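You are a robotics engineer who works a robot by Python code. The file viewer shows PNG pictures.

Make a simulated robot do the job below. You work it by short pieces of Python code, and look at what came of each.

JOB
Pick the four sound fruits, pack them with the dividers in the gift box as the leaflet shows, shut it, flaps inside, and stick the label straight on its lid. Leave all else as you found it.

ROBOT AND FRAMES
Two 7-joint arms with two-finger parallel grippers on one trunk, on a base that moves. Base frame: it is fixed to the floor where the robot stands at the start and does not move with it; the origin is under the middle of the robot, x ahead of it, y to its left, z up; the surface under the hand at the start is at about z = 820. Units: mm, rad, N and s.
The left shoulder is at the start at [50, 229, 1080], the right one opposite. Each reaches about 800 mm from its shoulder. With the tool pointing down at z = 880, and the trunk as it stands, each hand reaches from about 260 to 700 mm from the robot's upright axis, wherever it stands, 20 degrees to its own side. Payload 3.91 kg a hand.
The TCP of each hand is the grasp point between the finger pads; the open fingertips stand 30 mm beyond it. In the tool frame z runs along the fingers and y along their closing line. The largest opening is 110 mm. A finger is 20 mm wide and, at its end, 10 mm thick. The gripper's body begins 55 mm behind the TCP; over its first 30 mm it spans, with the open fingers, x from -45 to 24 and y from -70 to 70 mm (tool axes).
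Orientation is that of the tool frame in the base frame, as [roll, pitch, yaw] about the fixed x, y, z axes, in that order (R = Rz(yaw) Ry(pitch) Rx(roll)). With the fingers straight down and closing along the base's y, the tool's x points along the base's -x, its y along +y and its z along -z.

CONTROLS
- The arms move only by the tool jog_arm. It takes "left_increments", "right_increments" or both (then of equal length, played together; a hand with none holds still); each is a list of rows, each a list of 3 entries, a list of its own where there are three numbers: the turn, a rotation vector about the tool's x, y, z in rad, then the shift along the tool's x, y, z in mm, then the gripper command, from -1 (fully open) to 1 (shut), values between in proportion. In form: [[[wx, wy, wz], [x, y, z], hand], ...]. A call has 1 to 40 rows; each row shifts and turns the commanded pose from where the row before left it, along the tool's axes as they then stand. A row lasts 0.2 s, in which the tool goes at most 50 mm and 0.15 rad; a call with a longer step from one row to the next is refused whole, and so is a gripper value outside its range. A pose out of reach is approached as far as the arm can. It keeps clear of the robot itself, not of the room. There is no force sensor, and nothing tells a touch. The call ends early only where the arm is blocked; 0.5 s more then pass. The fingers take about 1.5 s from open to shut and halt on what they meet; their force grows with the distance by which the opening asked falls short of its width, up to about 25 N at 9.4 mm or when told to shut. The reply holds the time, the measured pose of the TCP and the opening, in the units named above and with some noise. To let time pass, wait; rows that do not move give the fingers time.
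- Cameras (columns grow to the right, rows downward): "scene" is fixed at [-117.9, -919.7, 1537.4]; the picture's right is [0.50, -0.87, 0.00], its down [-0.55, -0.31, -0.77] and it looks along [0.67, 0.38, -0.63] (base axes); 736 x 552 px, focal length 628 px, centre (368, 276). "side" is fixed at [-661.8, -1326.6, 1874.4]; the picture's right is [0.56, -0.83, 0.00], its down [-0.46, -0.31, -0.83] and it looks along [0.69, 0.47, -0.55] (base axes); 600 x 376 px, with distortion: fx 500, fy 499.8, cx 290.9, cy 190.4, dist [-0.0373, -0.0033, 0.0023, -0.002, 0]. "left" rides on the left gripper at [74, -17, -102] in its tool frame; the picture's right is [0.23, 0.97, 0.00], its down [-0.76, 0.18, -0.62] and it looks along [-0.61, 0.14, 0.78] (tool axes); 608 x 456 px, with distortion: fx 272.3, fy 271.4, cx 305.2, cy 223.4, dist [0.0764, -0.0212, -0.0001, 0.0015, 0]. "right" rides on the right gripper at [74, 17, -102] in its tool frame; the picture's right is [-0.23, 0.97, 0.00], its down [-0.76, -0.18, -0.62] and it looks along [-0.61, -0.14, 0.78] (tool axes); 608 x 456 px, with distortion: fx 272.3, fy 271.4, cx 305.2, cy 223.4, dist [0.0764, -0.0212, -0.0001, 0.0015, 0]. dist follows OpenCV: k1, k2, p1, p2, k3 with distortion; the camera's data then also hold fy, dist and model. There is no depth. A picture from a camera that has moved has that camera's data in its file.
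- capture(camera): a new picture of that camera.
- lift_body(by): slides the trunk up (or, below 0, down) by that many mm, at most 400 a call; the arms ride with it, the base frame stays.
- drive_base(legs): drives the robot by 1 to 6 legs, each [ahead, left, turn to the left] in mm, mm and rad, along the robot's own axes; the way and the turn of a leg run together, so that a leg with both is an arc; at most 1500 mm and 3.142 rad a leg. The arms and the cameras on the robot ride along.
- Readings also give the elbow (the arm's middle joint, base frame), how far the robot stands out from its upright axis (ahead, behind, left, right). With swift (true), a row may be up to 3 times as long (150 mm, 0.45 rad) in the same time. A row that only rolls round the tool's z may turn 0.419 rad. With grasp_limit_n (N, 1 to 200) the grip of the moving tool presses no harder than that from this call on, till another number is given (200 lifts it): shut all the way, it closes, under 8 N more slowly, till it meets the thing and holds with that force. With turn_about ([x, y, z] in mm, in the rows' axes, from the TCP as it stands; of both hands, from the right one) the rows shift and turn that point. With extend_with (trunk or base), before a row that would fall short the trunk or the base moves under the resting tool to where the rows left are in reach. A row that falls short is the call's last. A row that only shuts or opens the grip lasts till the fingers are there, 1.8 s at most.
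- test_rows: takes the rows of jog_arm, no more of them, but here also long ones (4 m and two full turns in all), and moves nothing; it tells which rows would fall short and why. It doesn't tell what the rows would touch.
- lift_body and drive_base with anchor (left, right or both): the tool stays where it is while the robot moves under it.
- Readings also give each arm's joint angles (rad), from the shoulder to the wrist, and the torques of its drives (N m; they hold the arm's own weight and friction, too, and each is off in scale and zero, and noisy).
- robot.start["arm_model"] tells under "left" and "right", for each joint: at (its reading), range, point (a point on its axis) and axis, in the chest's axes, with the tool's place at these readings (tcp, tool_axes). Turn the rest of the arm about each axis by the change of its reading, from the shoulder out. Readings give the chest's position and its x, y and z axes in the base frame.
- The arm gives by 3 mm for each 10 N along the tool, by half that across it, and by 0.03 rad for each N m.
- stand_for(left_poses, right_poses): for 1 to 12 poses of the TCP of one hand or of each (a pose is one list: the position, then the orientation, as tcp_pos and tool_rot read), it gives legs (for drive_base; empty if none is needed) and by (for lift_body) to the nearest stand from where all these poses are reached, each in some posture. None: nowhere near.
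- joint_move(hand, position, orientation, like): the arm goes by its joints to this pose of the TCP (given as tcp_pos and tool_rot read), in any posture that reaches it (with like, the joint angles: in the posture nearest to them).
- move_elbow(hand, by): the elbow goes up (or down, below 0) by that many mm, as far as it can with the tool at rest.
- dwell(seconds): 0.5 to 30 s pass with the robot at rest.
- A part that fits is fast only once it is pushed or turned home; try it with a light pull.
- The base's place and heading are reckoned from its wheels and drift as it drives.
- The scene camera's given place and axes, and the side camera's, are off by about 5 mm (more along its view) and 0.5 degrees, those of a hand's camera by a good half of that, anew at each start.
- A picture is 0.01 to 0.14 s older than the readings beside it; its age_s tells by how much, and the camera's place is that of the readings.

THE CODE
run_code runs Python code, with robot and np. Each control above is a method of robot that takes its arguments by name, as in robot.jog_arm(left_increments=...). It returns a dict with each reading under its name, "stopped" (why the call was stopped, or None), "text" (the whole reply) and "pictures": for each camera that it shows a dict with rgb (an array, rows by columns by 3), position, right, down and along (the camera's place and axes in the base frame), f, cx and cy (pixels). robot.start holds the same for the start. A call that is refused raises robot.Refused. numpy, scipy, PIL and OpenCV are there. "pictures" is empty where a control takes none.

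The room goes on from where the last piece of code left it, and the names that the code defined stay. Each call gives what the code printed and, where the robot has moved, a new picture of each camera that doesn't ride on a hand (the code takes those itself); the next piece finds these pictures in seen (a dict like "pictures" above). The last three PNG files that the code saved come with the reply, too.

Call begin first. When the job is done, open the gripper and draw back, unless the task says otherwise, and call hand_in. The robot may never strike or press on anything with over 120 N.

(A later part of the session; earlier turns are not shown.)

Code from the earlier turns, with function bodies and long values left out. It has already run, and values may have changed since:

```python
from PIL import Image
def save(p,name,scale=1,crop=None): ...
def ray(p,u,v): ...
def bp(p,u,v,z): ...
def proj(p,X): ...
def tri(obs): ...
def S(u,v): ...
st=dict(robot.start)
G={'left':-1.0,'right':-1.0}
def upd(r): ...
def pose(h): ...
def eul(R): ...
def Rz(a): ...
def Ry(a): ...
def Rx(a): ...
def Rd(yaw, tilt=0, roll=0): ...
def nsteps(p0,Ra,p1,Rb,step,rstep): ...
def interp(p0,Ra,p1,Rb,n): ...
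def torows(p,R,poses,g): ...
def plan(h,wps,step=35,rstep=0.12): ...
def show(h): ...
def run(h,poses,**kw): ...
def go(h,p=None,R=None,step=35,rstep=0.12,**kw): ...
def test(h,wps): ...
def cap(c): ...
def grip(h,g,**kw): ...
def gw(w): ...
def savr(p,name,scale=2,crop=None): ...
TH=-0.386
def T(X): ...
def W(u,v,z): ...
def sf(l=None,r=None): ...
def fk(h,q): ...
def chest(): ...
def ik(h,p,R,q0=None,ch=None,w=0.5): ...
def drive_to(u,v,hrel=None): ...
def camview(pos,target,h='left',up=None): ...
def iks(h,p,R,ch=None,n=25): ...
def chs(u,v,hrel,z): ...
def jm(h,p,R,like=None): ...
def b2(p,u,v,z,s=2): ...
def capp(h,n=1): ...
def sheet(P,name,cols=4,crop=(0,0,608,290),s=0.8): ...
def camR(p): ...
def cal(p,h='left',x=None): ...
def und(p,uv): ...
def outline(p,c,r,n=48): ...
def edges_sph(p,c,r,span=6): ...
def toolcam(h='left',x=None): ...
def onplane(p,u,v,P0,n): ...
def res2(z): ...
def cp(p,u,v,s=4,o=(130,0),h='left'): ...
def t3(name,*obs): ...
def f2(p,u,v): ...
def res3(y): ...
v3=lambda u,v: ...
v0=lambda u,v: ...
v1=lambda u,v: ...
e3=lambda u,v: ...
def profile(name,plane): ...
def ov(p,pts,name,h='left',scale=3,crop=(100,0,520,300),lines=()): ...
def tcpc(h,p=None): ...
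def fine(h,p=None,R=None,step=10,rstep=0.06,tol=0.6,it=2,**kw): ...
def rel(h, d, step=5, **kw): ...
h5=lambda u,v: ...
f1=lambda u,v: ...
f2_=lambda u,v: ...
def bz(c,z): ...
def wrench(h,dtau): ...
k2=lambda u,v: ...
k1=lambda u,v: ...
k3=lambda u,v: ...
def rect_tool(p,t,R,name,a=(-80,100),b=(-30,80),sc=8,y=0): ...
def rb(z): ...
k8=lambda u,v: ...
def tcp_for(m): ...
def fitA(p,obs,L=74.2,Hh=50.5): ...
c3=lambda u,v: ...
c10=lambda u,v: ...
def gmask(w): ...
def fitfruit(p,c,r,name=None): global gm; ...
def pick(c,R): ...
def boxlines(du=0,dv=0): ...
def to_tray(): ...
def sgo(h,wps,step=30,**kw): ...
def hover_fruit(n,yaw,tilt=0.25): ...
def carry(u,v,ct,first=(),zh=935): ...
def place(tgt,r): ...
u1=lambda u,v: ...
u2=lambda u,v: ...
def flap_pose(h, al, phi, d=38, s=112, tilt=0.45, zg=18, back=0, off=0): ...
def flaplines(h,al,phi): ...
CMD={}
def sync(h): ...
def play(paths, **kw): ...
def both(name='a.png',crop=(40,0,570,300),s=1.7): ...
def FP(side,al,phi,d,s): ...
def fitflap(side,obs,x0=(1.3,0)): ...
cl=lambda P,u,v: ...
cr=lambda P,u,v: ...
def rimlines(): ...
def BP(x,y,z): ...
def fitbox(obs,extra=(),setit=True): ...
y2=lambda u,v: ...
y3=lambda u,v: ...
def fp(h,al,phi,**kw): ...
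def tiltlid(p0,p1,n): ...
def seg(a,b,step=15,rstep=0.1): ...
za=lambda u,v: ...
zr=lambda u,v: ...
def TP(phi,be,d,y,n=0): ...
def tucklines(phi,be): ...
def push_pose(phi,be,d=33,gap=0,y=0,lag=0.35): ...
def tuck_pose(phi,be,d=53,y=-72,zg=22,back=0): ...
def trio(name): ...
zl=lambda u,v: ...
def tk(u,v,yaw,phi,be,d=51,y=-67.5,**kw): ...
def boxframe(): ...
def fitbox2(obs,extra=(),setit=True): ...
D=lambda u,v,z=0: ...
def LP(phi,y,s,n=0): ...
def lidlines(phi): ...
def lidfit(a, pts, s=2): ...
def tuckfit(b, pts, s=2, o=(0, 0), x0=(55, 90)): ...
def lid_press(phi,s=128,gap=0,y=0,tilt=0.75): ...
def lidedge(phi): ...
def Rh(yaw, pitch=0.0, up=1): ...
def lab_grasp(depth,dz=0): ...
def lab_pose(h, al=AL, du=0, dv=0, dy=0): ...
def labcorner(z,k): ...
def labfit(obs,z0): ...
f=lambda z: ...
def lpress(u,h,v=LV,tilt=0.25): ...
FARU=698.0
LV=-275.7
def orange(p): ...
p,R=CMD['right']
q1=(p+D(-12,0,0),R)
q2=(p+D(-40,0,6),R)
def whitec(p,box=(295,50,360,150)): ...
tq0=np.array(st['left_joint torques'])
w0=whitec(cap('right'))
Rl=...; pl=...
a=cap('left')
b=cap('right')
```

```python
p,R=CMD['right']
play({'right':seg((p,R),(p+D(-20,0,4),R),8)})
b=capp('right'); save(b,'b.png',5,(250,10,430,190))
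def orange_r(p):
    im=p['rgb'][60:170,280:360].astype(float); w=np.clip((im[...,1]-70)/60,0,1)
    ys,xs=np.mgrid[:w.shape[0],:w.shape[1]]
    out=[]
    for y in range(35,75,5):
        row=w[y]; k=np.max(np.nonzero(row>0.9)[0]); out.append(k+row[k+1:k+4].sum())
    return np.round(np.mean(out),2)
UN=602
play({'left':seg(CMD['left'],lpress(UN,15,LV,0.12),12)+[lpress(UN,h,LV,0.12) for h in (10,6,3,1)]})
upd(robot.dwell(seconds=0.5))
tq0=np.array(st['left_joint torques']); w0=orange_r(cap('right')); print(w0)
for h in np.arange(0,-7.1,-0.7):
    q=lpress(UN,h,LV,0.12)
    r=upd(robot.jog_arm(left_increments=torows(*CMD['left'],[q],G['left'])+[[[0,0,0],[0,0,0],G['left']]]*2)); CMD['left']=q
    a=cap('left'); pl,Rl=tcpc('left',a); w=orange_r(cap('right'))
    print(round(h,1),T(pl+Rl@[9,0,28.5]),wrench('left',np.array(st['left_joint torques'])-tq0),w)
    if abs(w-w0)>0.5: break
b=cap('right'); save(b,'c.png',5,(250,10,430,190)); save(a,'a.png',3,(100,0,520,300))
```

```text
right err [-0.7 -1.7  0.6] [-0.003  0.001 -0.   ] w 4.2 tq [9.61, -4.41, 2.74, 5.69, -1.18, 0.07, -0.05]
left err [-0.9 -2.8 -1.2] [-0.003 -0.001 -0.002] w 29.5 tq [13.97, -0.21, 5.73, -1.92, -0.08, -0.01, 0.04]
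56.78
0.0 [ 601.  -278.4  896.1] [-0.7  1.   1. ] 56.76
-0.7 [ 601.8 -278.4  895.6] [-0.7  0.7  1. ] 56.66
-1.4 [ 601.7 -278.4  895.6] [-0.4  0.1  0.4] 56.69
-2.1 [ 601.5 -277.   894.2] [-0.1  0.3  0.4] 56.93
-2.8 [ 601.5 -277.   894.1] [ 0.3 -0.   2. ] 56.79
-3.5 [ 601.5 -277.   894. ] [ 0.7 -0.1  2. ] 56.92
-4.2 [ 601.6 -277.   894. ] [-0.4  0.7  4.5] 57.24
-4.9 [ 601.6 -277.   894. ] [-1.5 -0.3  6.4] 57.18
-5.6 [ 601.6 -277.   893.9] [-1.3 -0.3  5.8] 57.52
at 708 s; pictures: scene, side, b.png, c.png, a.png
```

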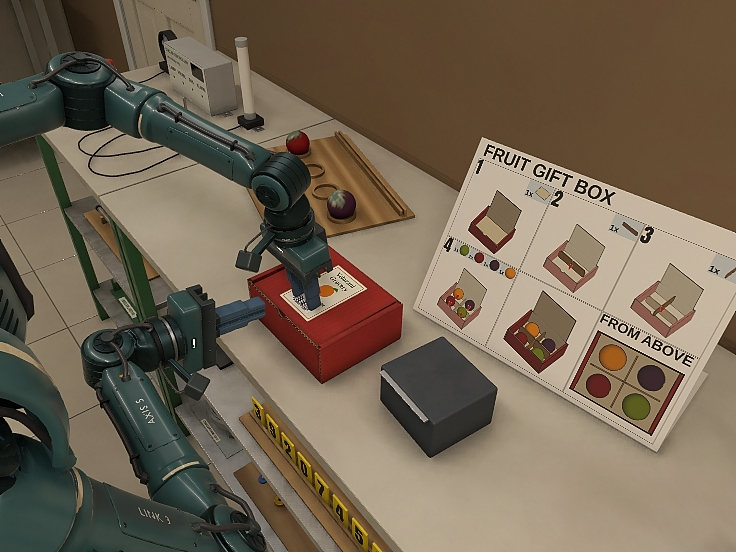

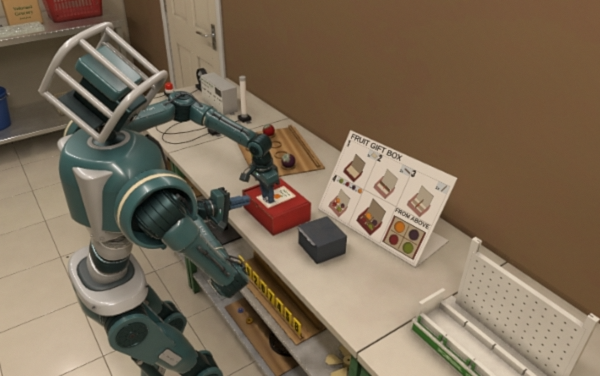

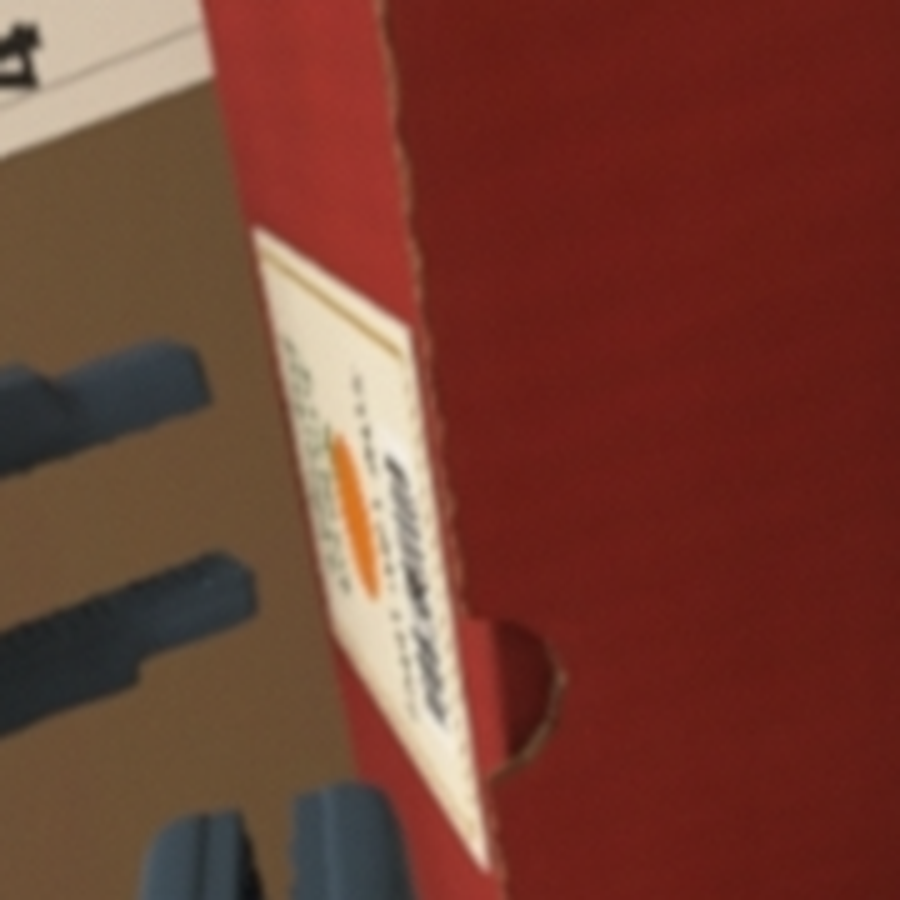

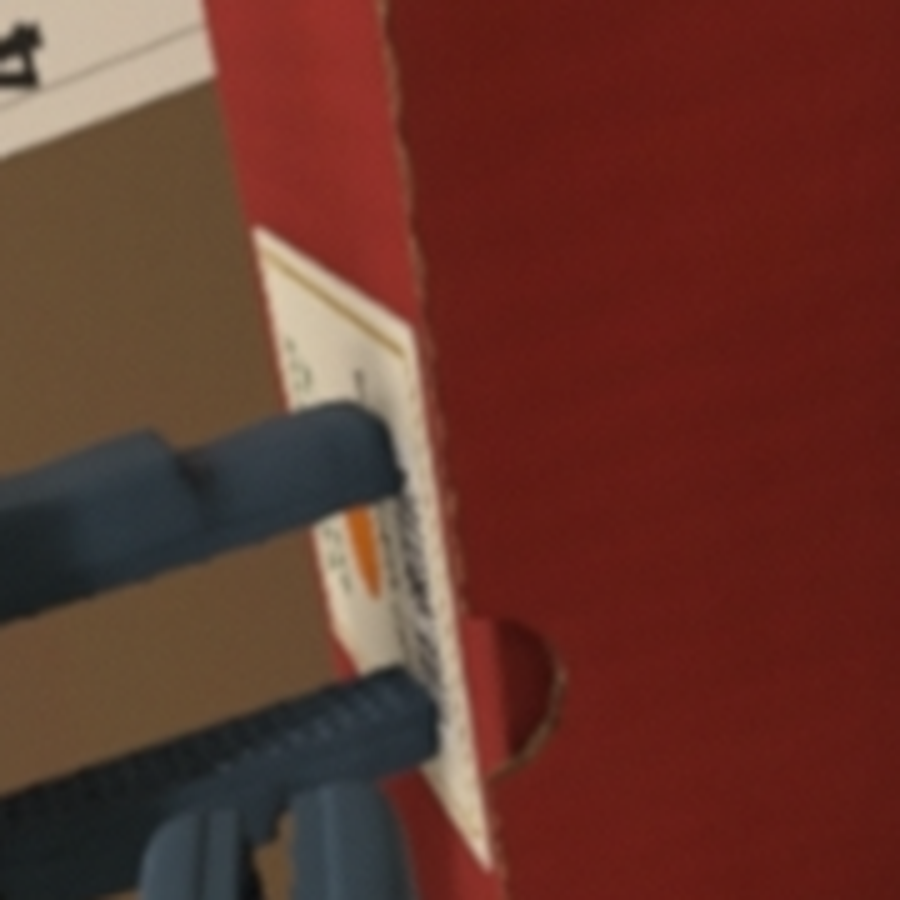

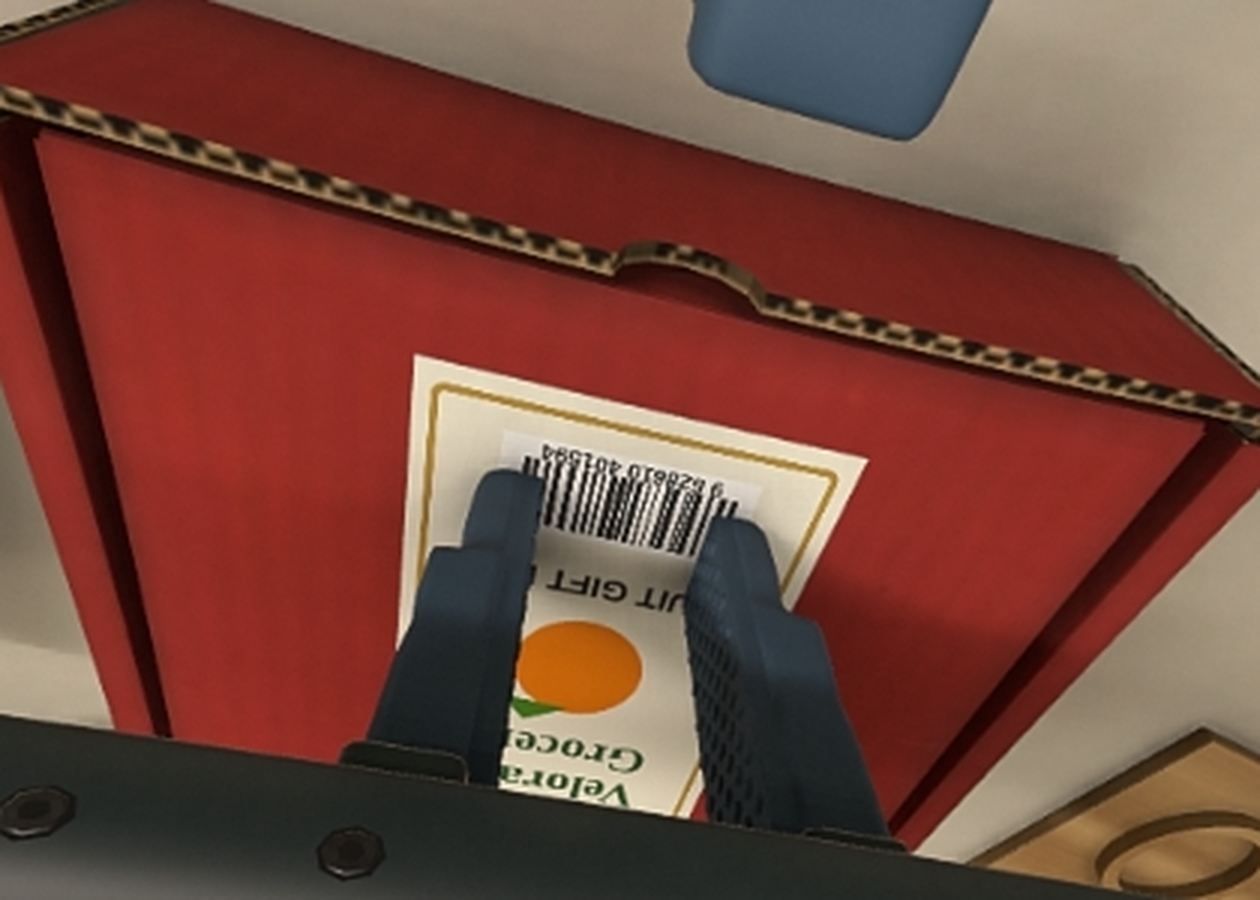

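```python
def step_to(q,hold=2):
    r=upd(robot.jog_arm(left_increments=torows(*CMD['left'],[q],G['left'])+[[[0,0,0],[0,0,0],G['left']]]*hold)); CMD['left']=q
def report(tag):
    a=cap('left'); pl,Rl=tcpc('left',a); print(tag,T(pl+Rl@[9,0,28.5]),wrench('left',np.array(st['left_joint torques'])-tq0),orange_r(cap('right')))
for h in (-6.5,-7.5): step_to(lpress(UN,h,LV,0.12),3); report(h)
upd(robot.dwell(seconds=1))
for u,hc in ((635,-1.7),(668,-0.8)):
    u0=T(CMD['left'][0]+CMD['left'][1]@[9,0,28.5])[0]
    play({'left':[lpress(u0,h,LV,0.12) for h in (-3,2,8)]+seg(lpress(u0,8,LV,0.12),lpress(u,8,LV,0.12),12)+[lpress(u,h,LV,0.12) for h in (4,1.5)]})
    tq0=np.array(st['left_joint torques'])
    for h in (hc,hc-1.5,hc-3,hc-4.5): step_to(lpress(u,h,LV,0.12),2)
    upd(robot.dwell(seconds=1)); report(u)
a=cap('left'); save(a,'a.png',3,(100,0,520,300))
```

```text
-6.5 [ 601.5 -276.9  893.8] [-1.3  0.   7.5] 57.6
-7.5 [ 601.6 -277.   893.8] [-2.   0.5  9.5] 57.88
left err [-0.3 -2.3 -0.1] [-0.001  0.002 -0.002] w 29.6 tq [14.65, -0.15, 5.39, -2.03, -0.1, 0.02, -0.01]
635 [ 634.4 -278.4  895.2] [ 1.  -0.6  6.9] 57.47
left err [-0.1 -0.5 -0.6] [-0.002 -0.    -0.002] w 29.6 tq [15.27, -0.29, 5.06, -2.28, -0.09, 0.07, -0.01]
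668 [ 668.8 -277.5  896.3] [ 3.  -0.4  5.5] 56.91
at 723 s; pictures: scene, side, a.png
```

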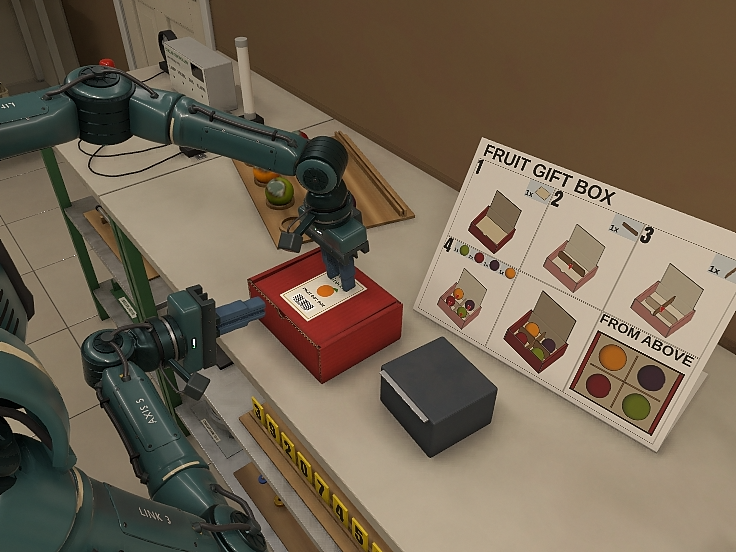

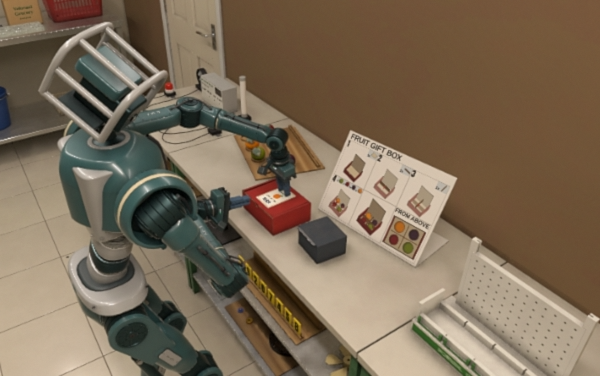

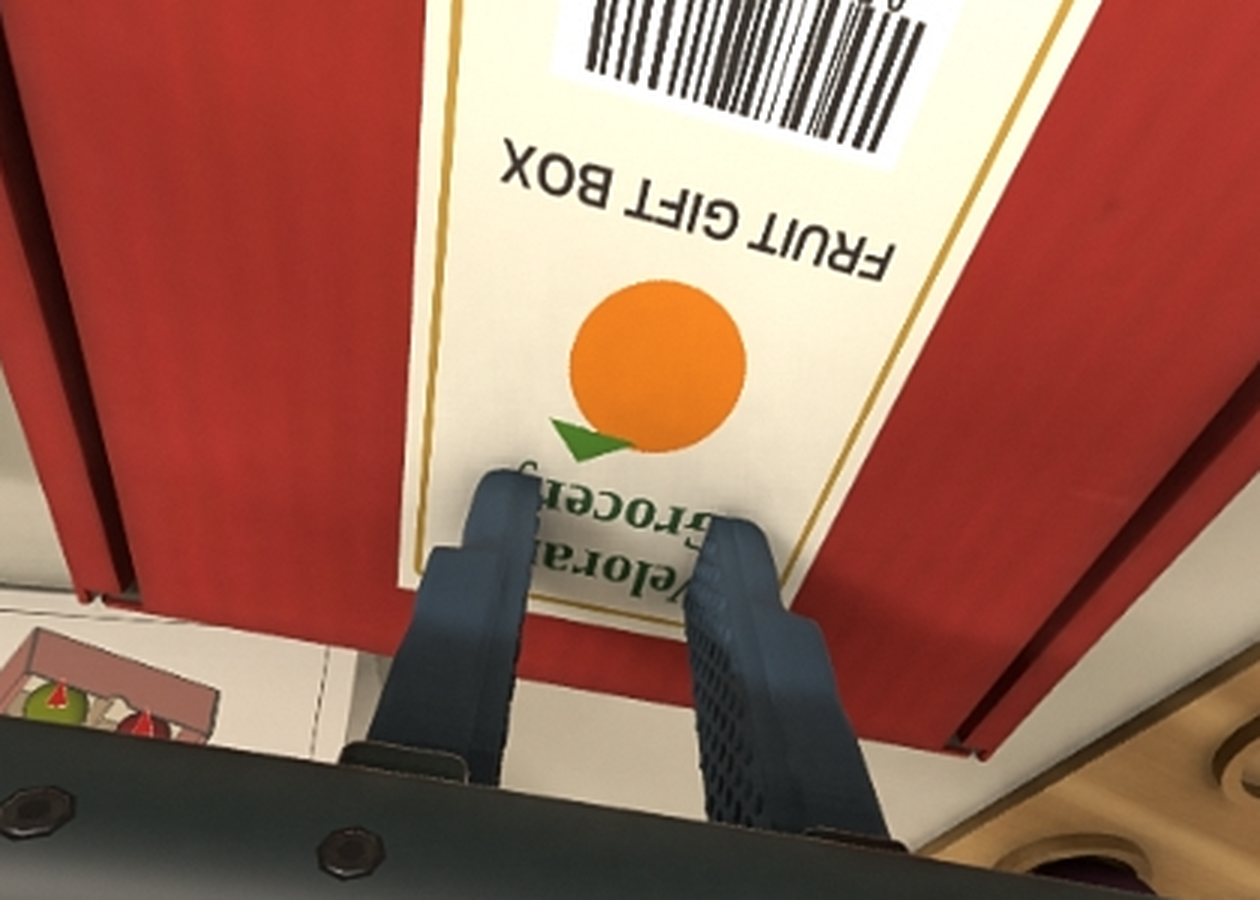

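```python
step_to(lpress(668,-3,LV,0.12),2); report('light')
aA=cap('left'); cA=cap('scene'); bA=cap('right')
for dv in (1,2,3,4,5,6): step_to(lpress(668,-3,LV+dv,0.12),0)
upd(robot.dwell(seconds=0.5)); report('dragged')
aB=cap('left'); cB=cap('scene'); bB=cap('right')
print(orange(aA),orange(aB))
im=Image.new('RGB',(1260,1200))
im.paste(Image.fromarray(aA['rgb']).crop((100,80,520,280)).resize((1260,600),Image.LANCZOS),(0,0))
im.paste(Image.fromarray(aB['rgb']).crop((100,80,520,280)).resize((1260,600),Image.LANCZOS),(0,600)); im.save('a.png')
im=Image.new('RGB',(1600,750))
im.paste(Image.fromarray(cA['rgb']).crop((245,240,405,390)).resize((800,750),Image.LANCZOS),(0,0))
im.paste(Image.fromarray(cB['rgb']).crop((245,240,405,390)).resize((800,750),Image.LANCZOS),(800,0)); im.save('c.png')
```

```text
light [ 667.6 -277.8  896.2] [0.8 1.3 5. ] 56.95
dragged [ 665.7 -272.9  896.1] [-0.2 -2.2  2.6] 57.29
(array([318.78, 121.52]), np.int32(2570)) (array([310.13, 121.55]), np.int32(2557))
at 727 s; pictures: scene, side, a.png, c.png
```

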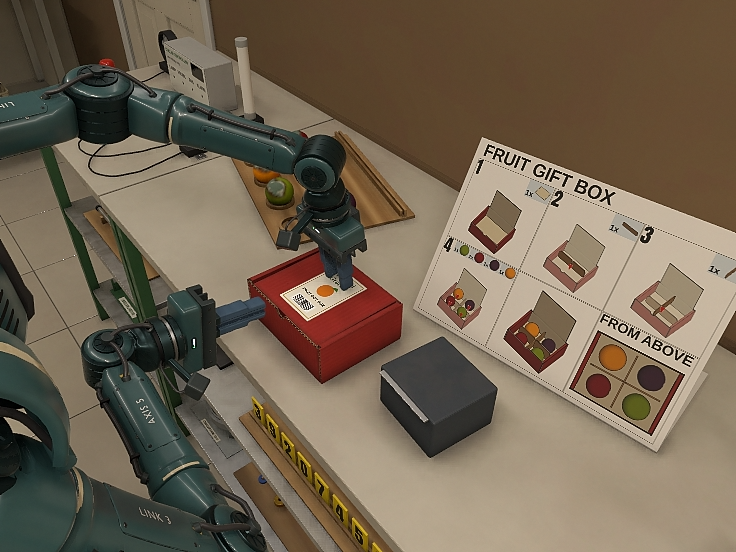

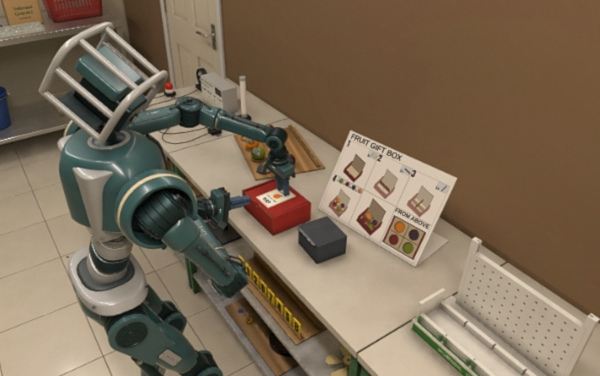

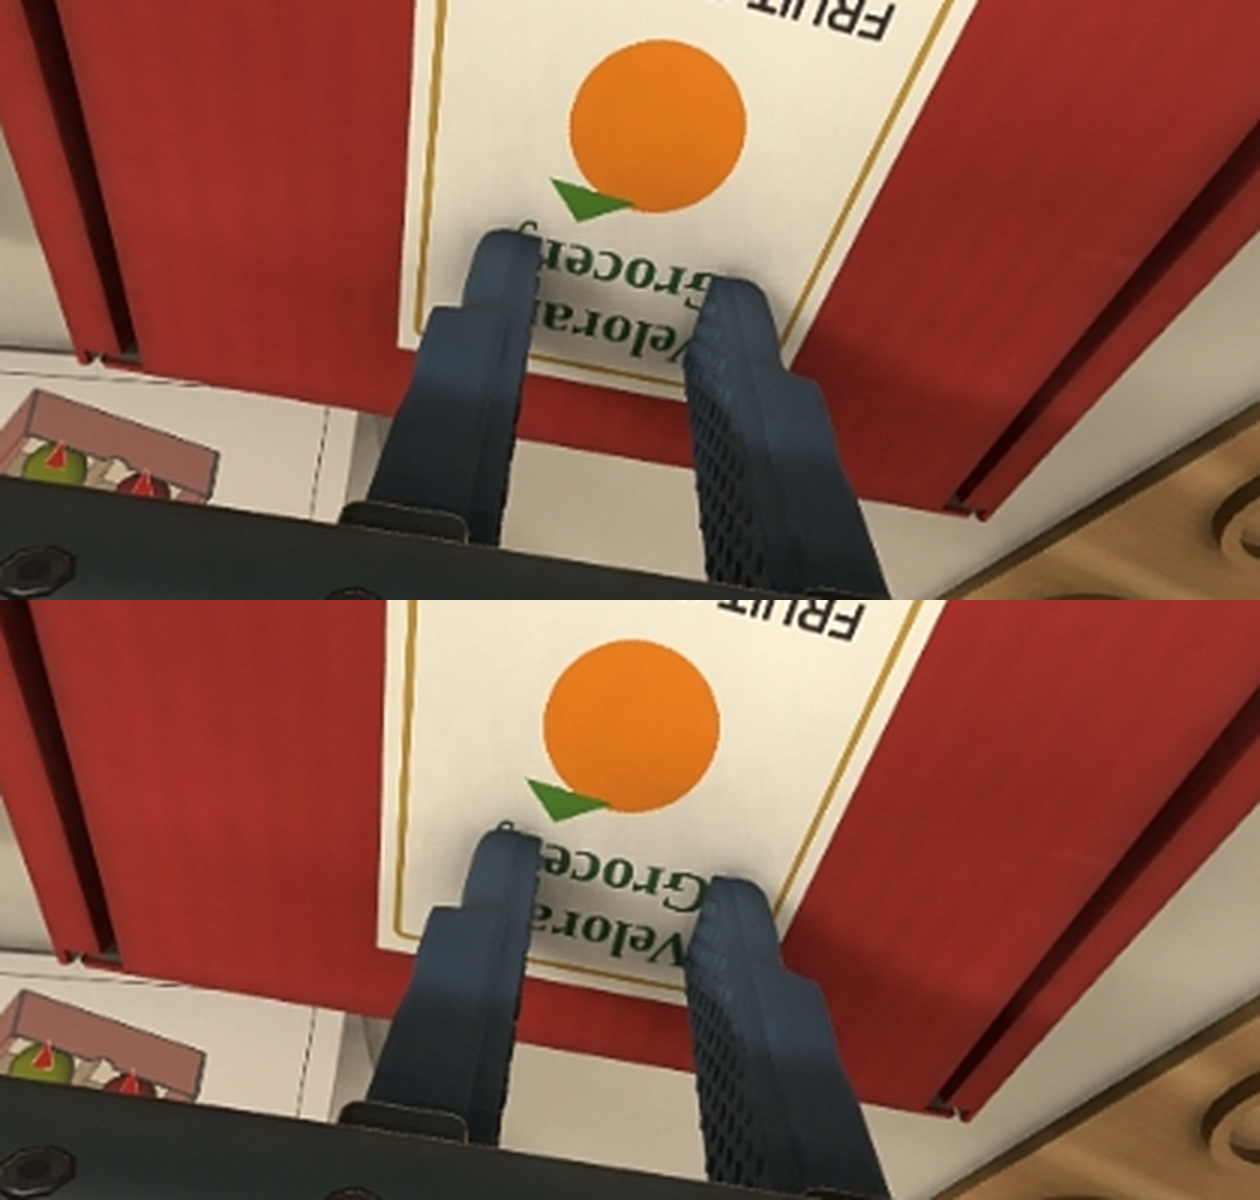

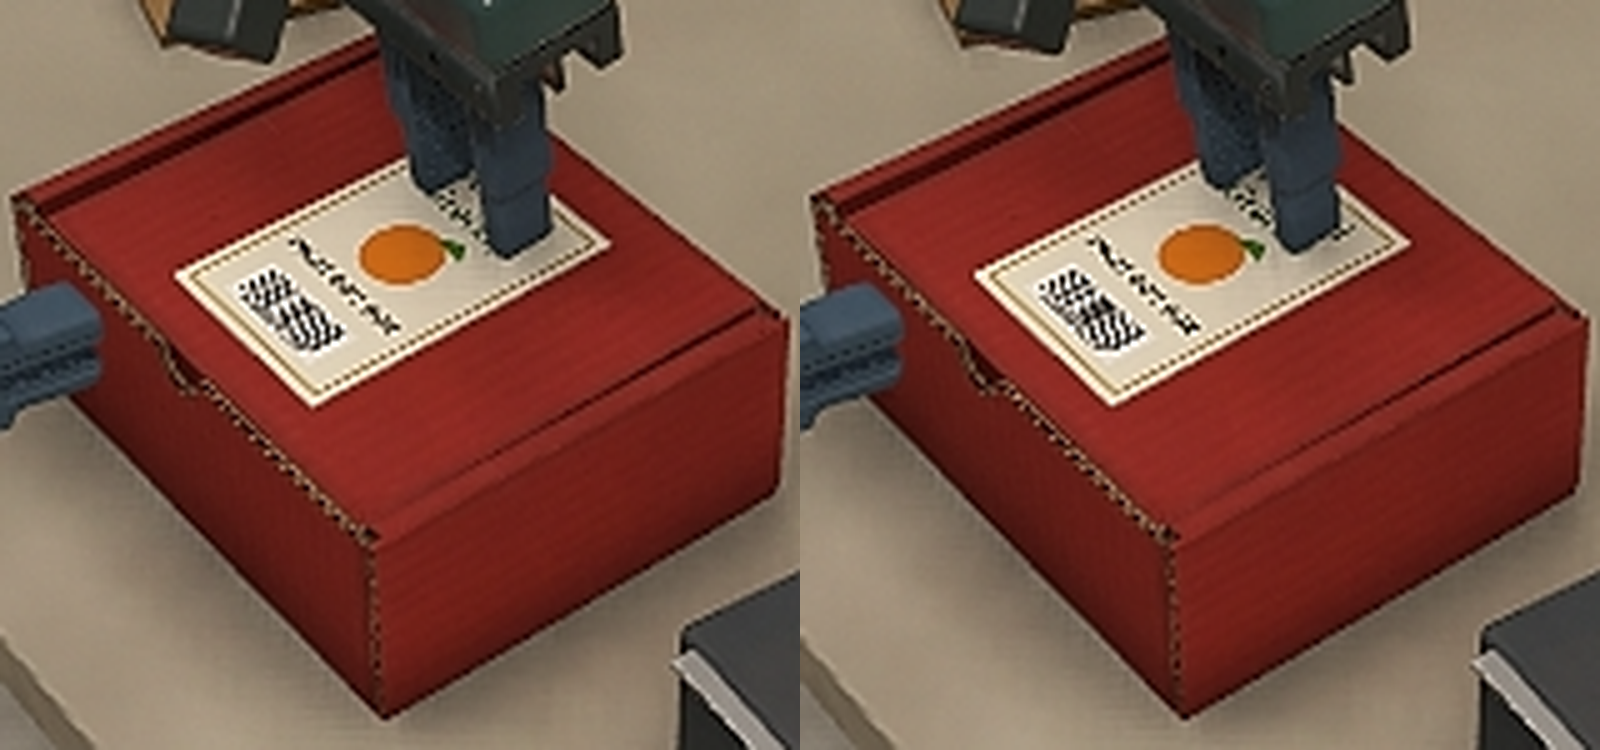

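```python
play({'left':[lpress(668,h,LV+6,0.12) for h in (-1,2,8,20,40,60)]})
p,R=CMD['right']
sgo('right',[(p+D(-20,-60,30),R),(W(490,-520,990),Rh(0,0.4,-1))])
G['left']=-1
sgo('left',[(W(600,-280,1050),Rd(TH,-0.25))])
a=capp('left'); save(a,'a.png',3,(100,0,520,300)); show('left'); show('right')
```

```text
left err [-1.7 -2.7 -0.3] [-0.003 -0.001 -0.001] w 29.5 tq [16.02, 1.03, 5.57, -1.93, 0.0, -0.11, -0.02]
Traceback (most recent call last):
  File "code145", line 3, in <module>
    sgo('right',[(p+D(-20,-60,30),R),(W(490,-520,990),Rh(0,0.4,-1))])
    ~~~^^^^^^^^^^^^^^^^^^^^^^^^^^^^^^^^^^^^^^^^^^^^^^^^^^^^^^^^^^^^^^
  File "code60", line 8, in sgo
    if 'every row' not in tx: raise Exception(tx)
                              ^^^^^^^^^^^^^^^^^^^
Exception: right hand would fall short: row 2 (row 2: joint 4 at its end (1 is at the shoulder); short by 13.0 mm and 0.017 rad; the last pose is in reach with the trunk moved by 50.0 mm; with extend_with the robot looks for a place from which the rows are in reach)
at 728 s; pictures: scene, side
```

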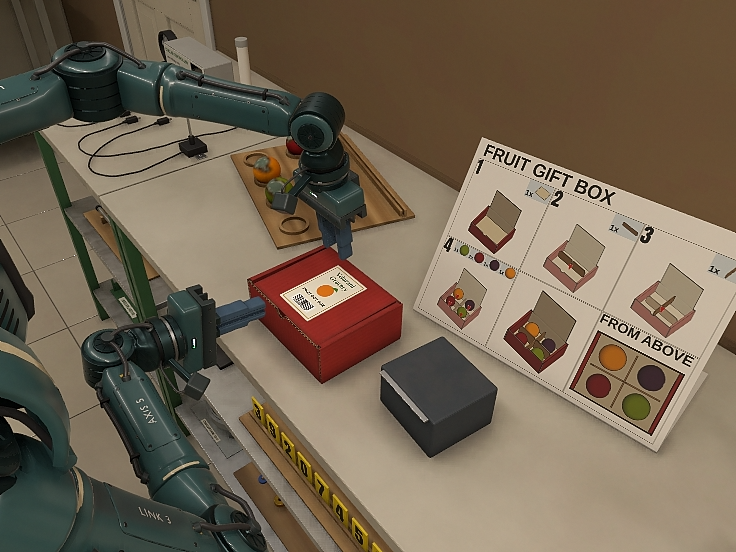

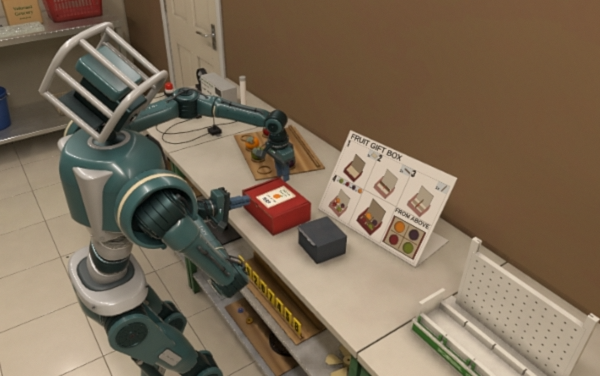

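```python
p,R=CMD['right']
sgo('right',[(p+D(-10,-60,30),R),(W(520,-520,980),Rh(0,0.25,-1))])
G['left']=-1
sgo('left',[(W(600,-280,1050),Rd(TH,-0.2))])
a=capp('left'); save(a,'a.png',3,(100,0,520,300)); show('left'); show('right')
```

```text
off by [ 0.7 -2.6 -4.4] 0.003
  off by [-1.5  2.1  1.8] 0.008
left pos [ 449.3 -483.1 1051.5] z [-0.179  0.071 -0.981] y [ 0.372  0.928 -0.001] w 109.6 q [ 1.7   0.23 -1.67  1.2   1.87 -1.67  0.94] chest 1203.3
right pos [ 286.5 -679.7  975.6] z [ 0.898 -0.366 -0.246] y [-0.227  0.094 -0.969] w 4.2 q [ 0.5   0.97 -1.24  2.39 -0.55 -1.35 -0.06] chest 1203.3
at 732 s; pictures: scene, side, a.png
```

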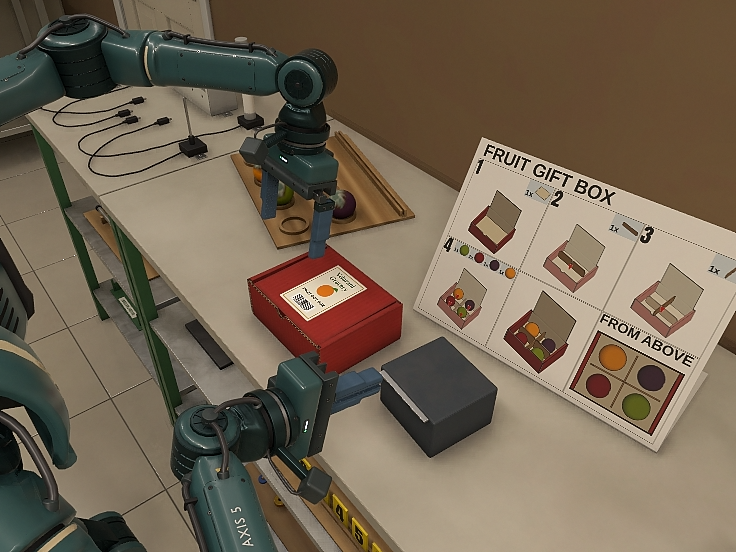

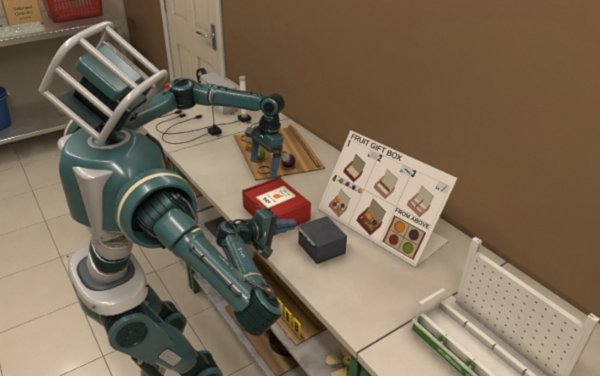

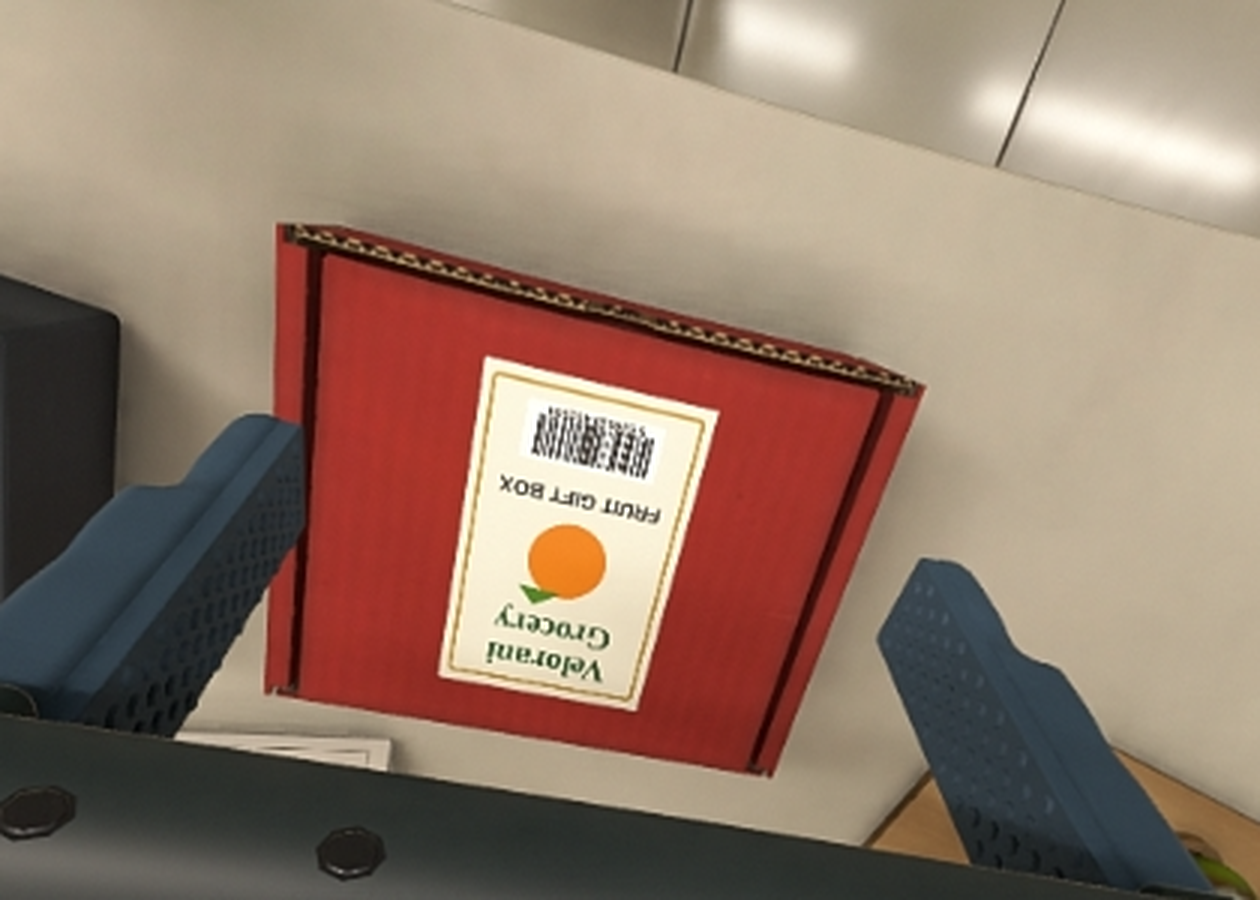

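```python
o=(100,0)
Bc=np.array([bz(cp(a,*uv,3,o),896.5)[:2] for uv in [(276,224),(926,387),(772,777),(265,694)]])   # FR FL BL BR
Lc=np.array([bz(cp(a,u,v,3,o),z)[:2] for u,v,z in [(485,356,893.5),(719,412,893.5),(637,711,897),(439,676,897)]])
def yawof(C): 
    d1=(C[3]-C[0])+(C[2]-C[1]); d2=(C[1]-C[0])+(C[2]-C[3]); return np.degrees([np.arctan2(d1[1],d1[0]),np.arctan2(-d2[0],d2[1])]).round(2)
print('box',Bc.mean(0),yawof(Bc),'label',Lc.mean(0),yawof(Lc))
sgo('left',[(W(560,-120,1070),Rd(TH,0.1))])
grip('right',-1)
drive_to(-80,-335)
upd(robot.dwell(seconds=10))
c=cap('scene'); s0=robot.start['pictures']['scene']
im=Image.new('RGB',(1472,552)); im.paste(Image.fromarray(s0['rgb']),(0,0)); im.paste(Image.fromarray(c['rgb']),(736,0)); im.save('a.png')
save(c,'c.png',4,(220,110,520,400))
print(st['left_grip_width'],st['right_grip_width'],T(pose('left')[0]),T(pose('right')[0]))
```

```text
box [ 641.175 -277.45 ] [0.33 0.45] label [ 641.7  -277.55] [0.35 0.23]
base T [ -74.6 -335.5    0. ] 0.026
109.6 110.0 [ 387.3 -118.6 1069.3] [ 345.9 -518.1  976.6]
at 748 s; pictures: scene, side, a.png, c.png
```

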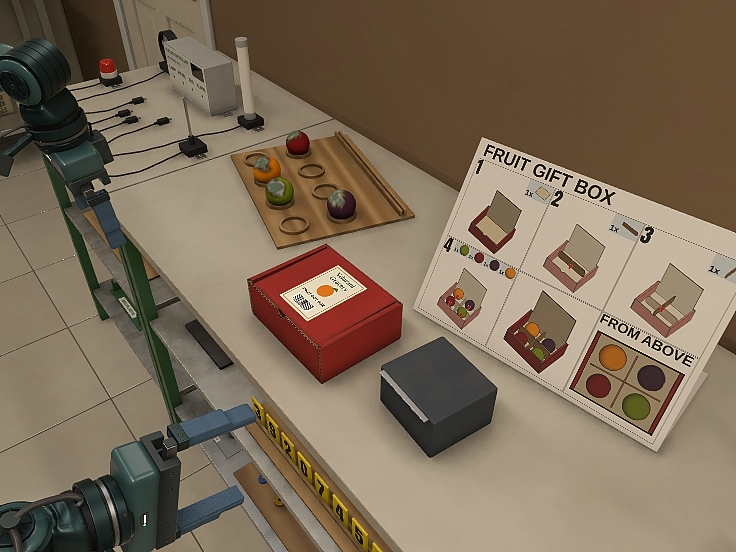

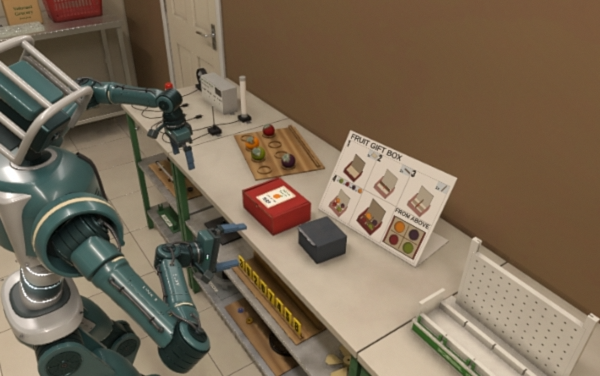

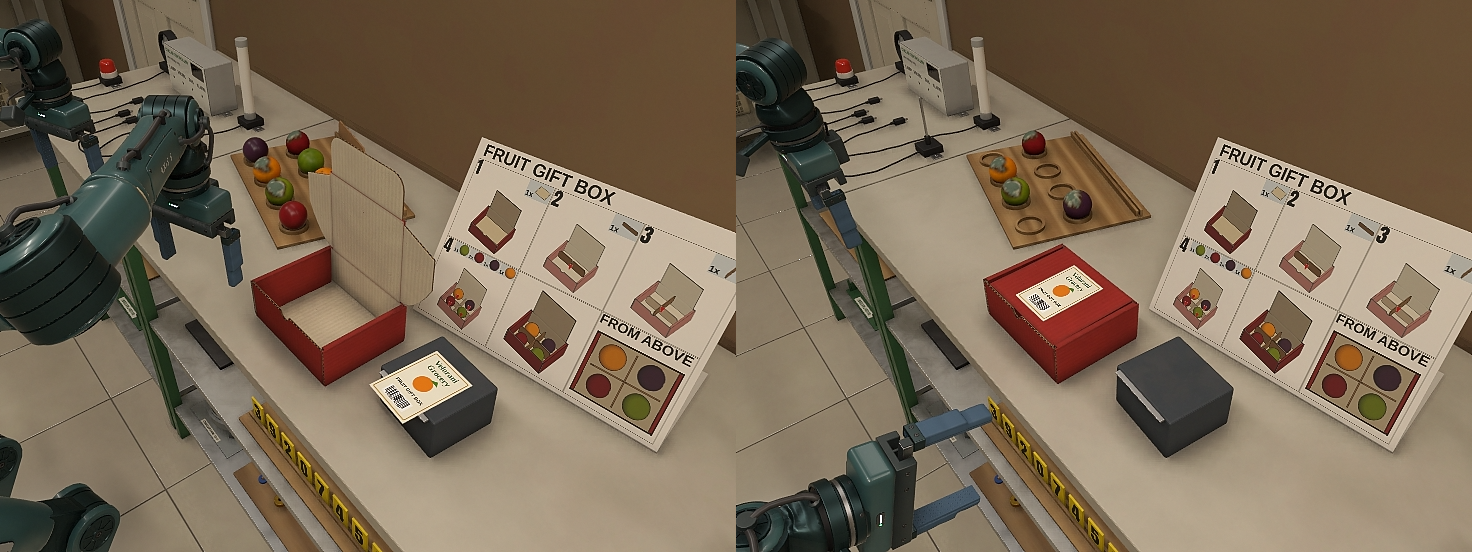

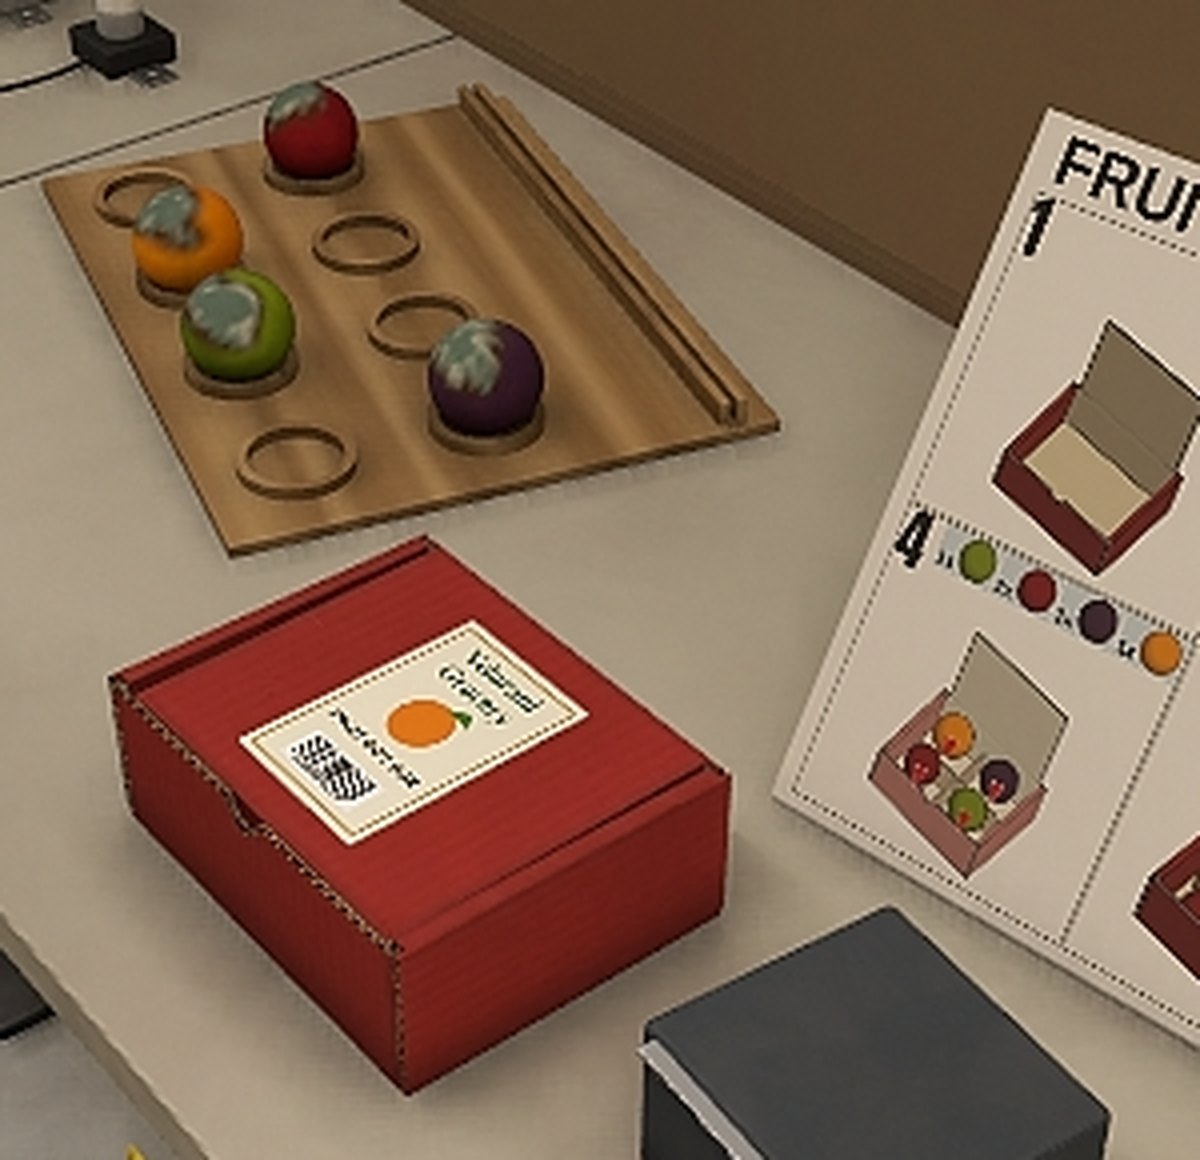

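Request:
hand_in()

```text
Handed in.
```

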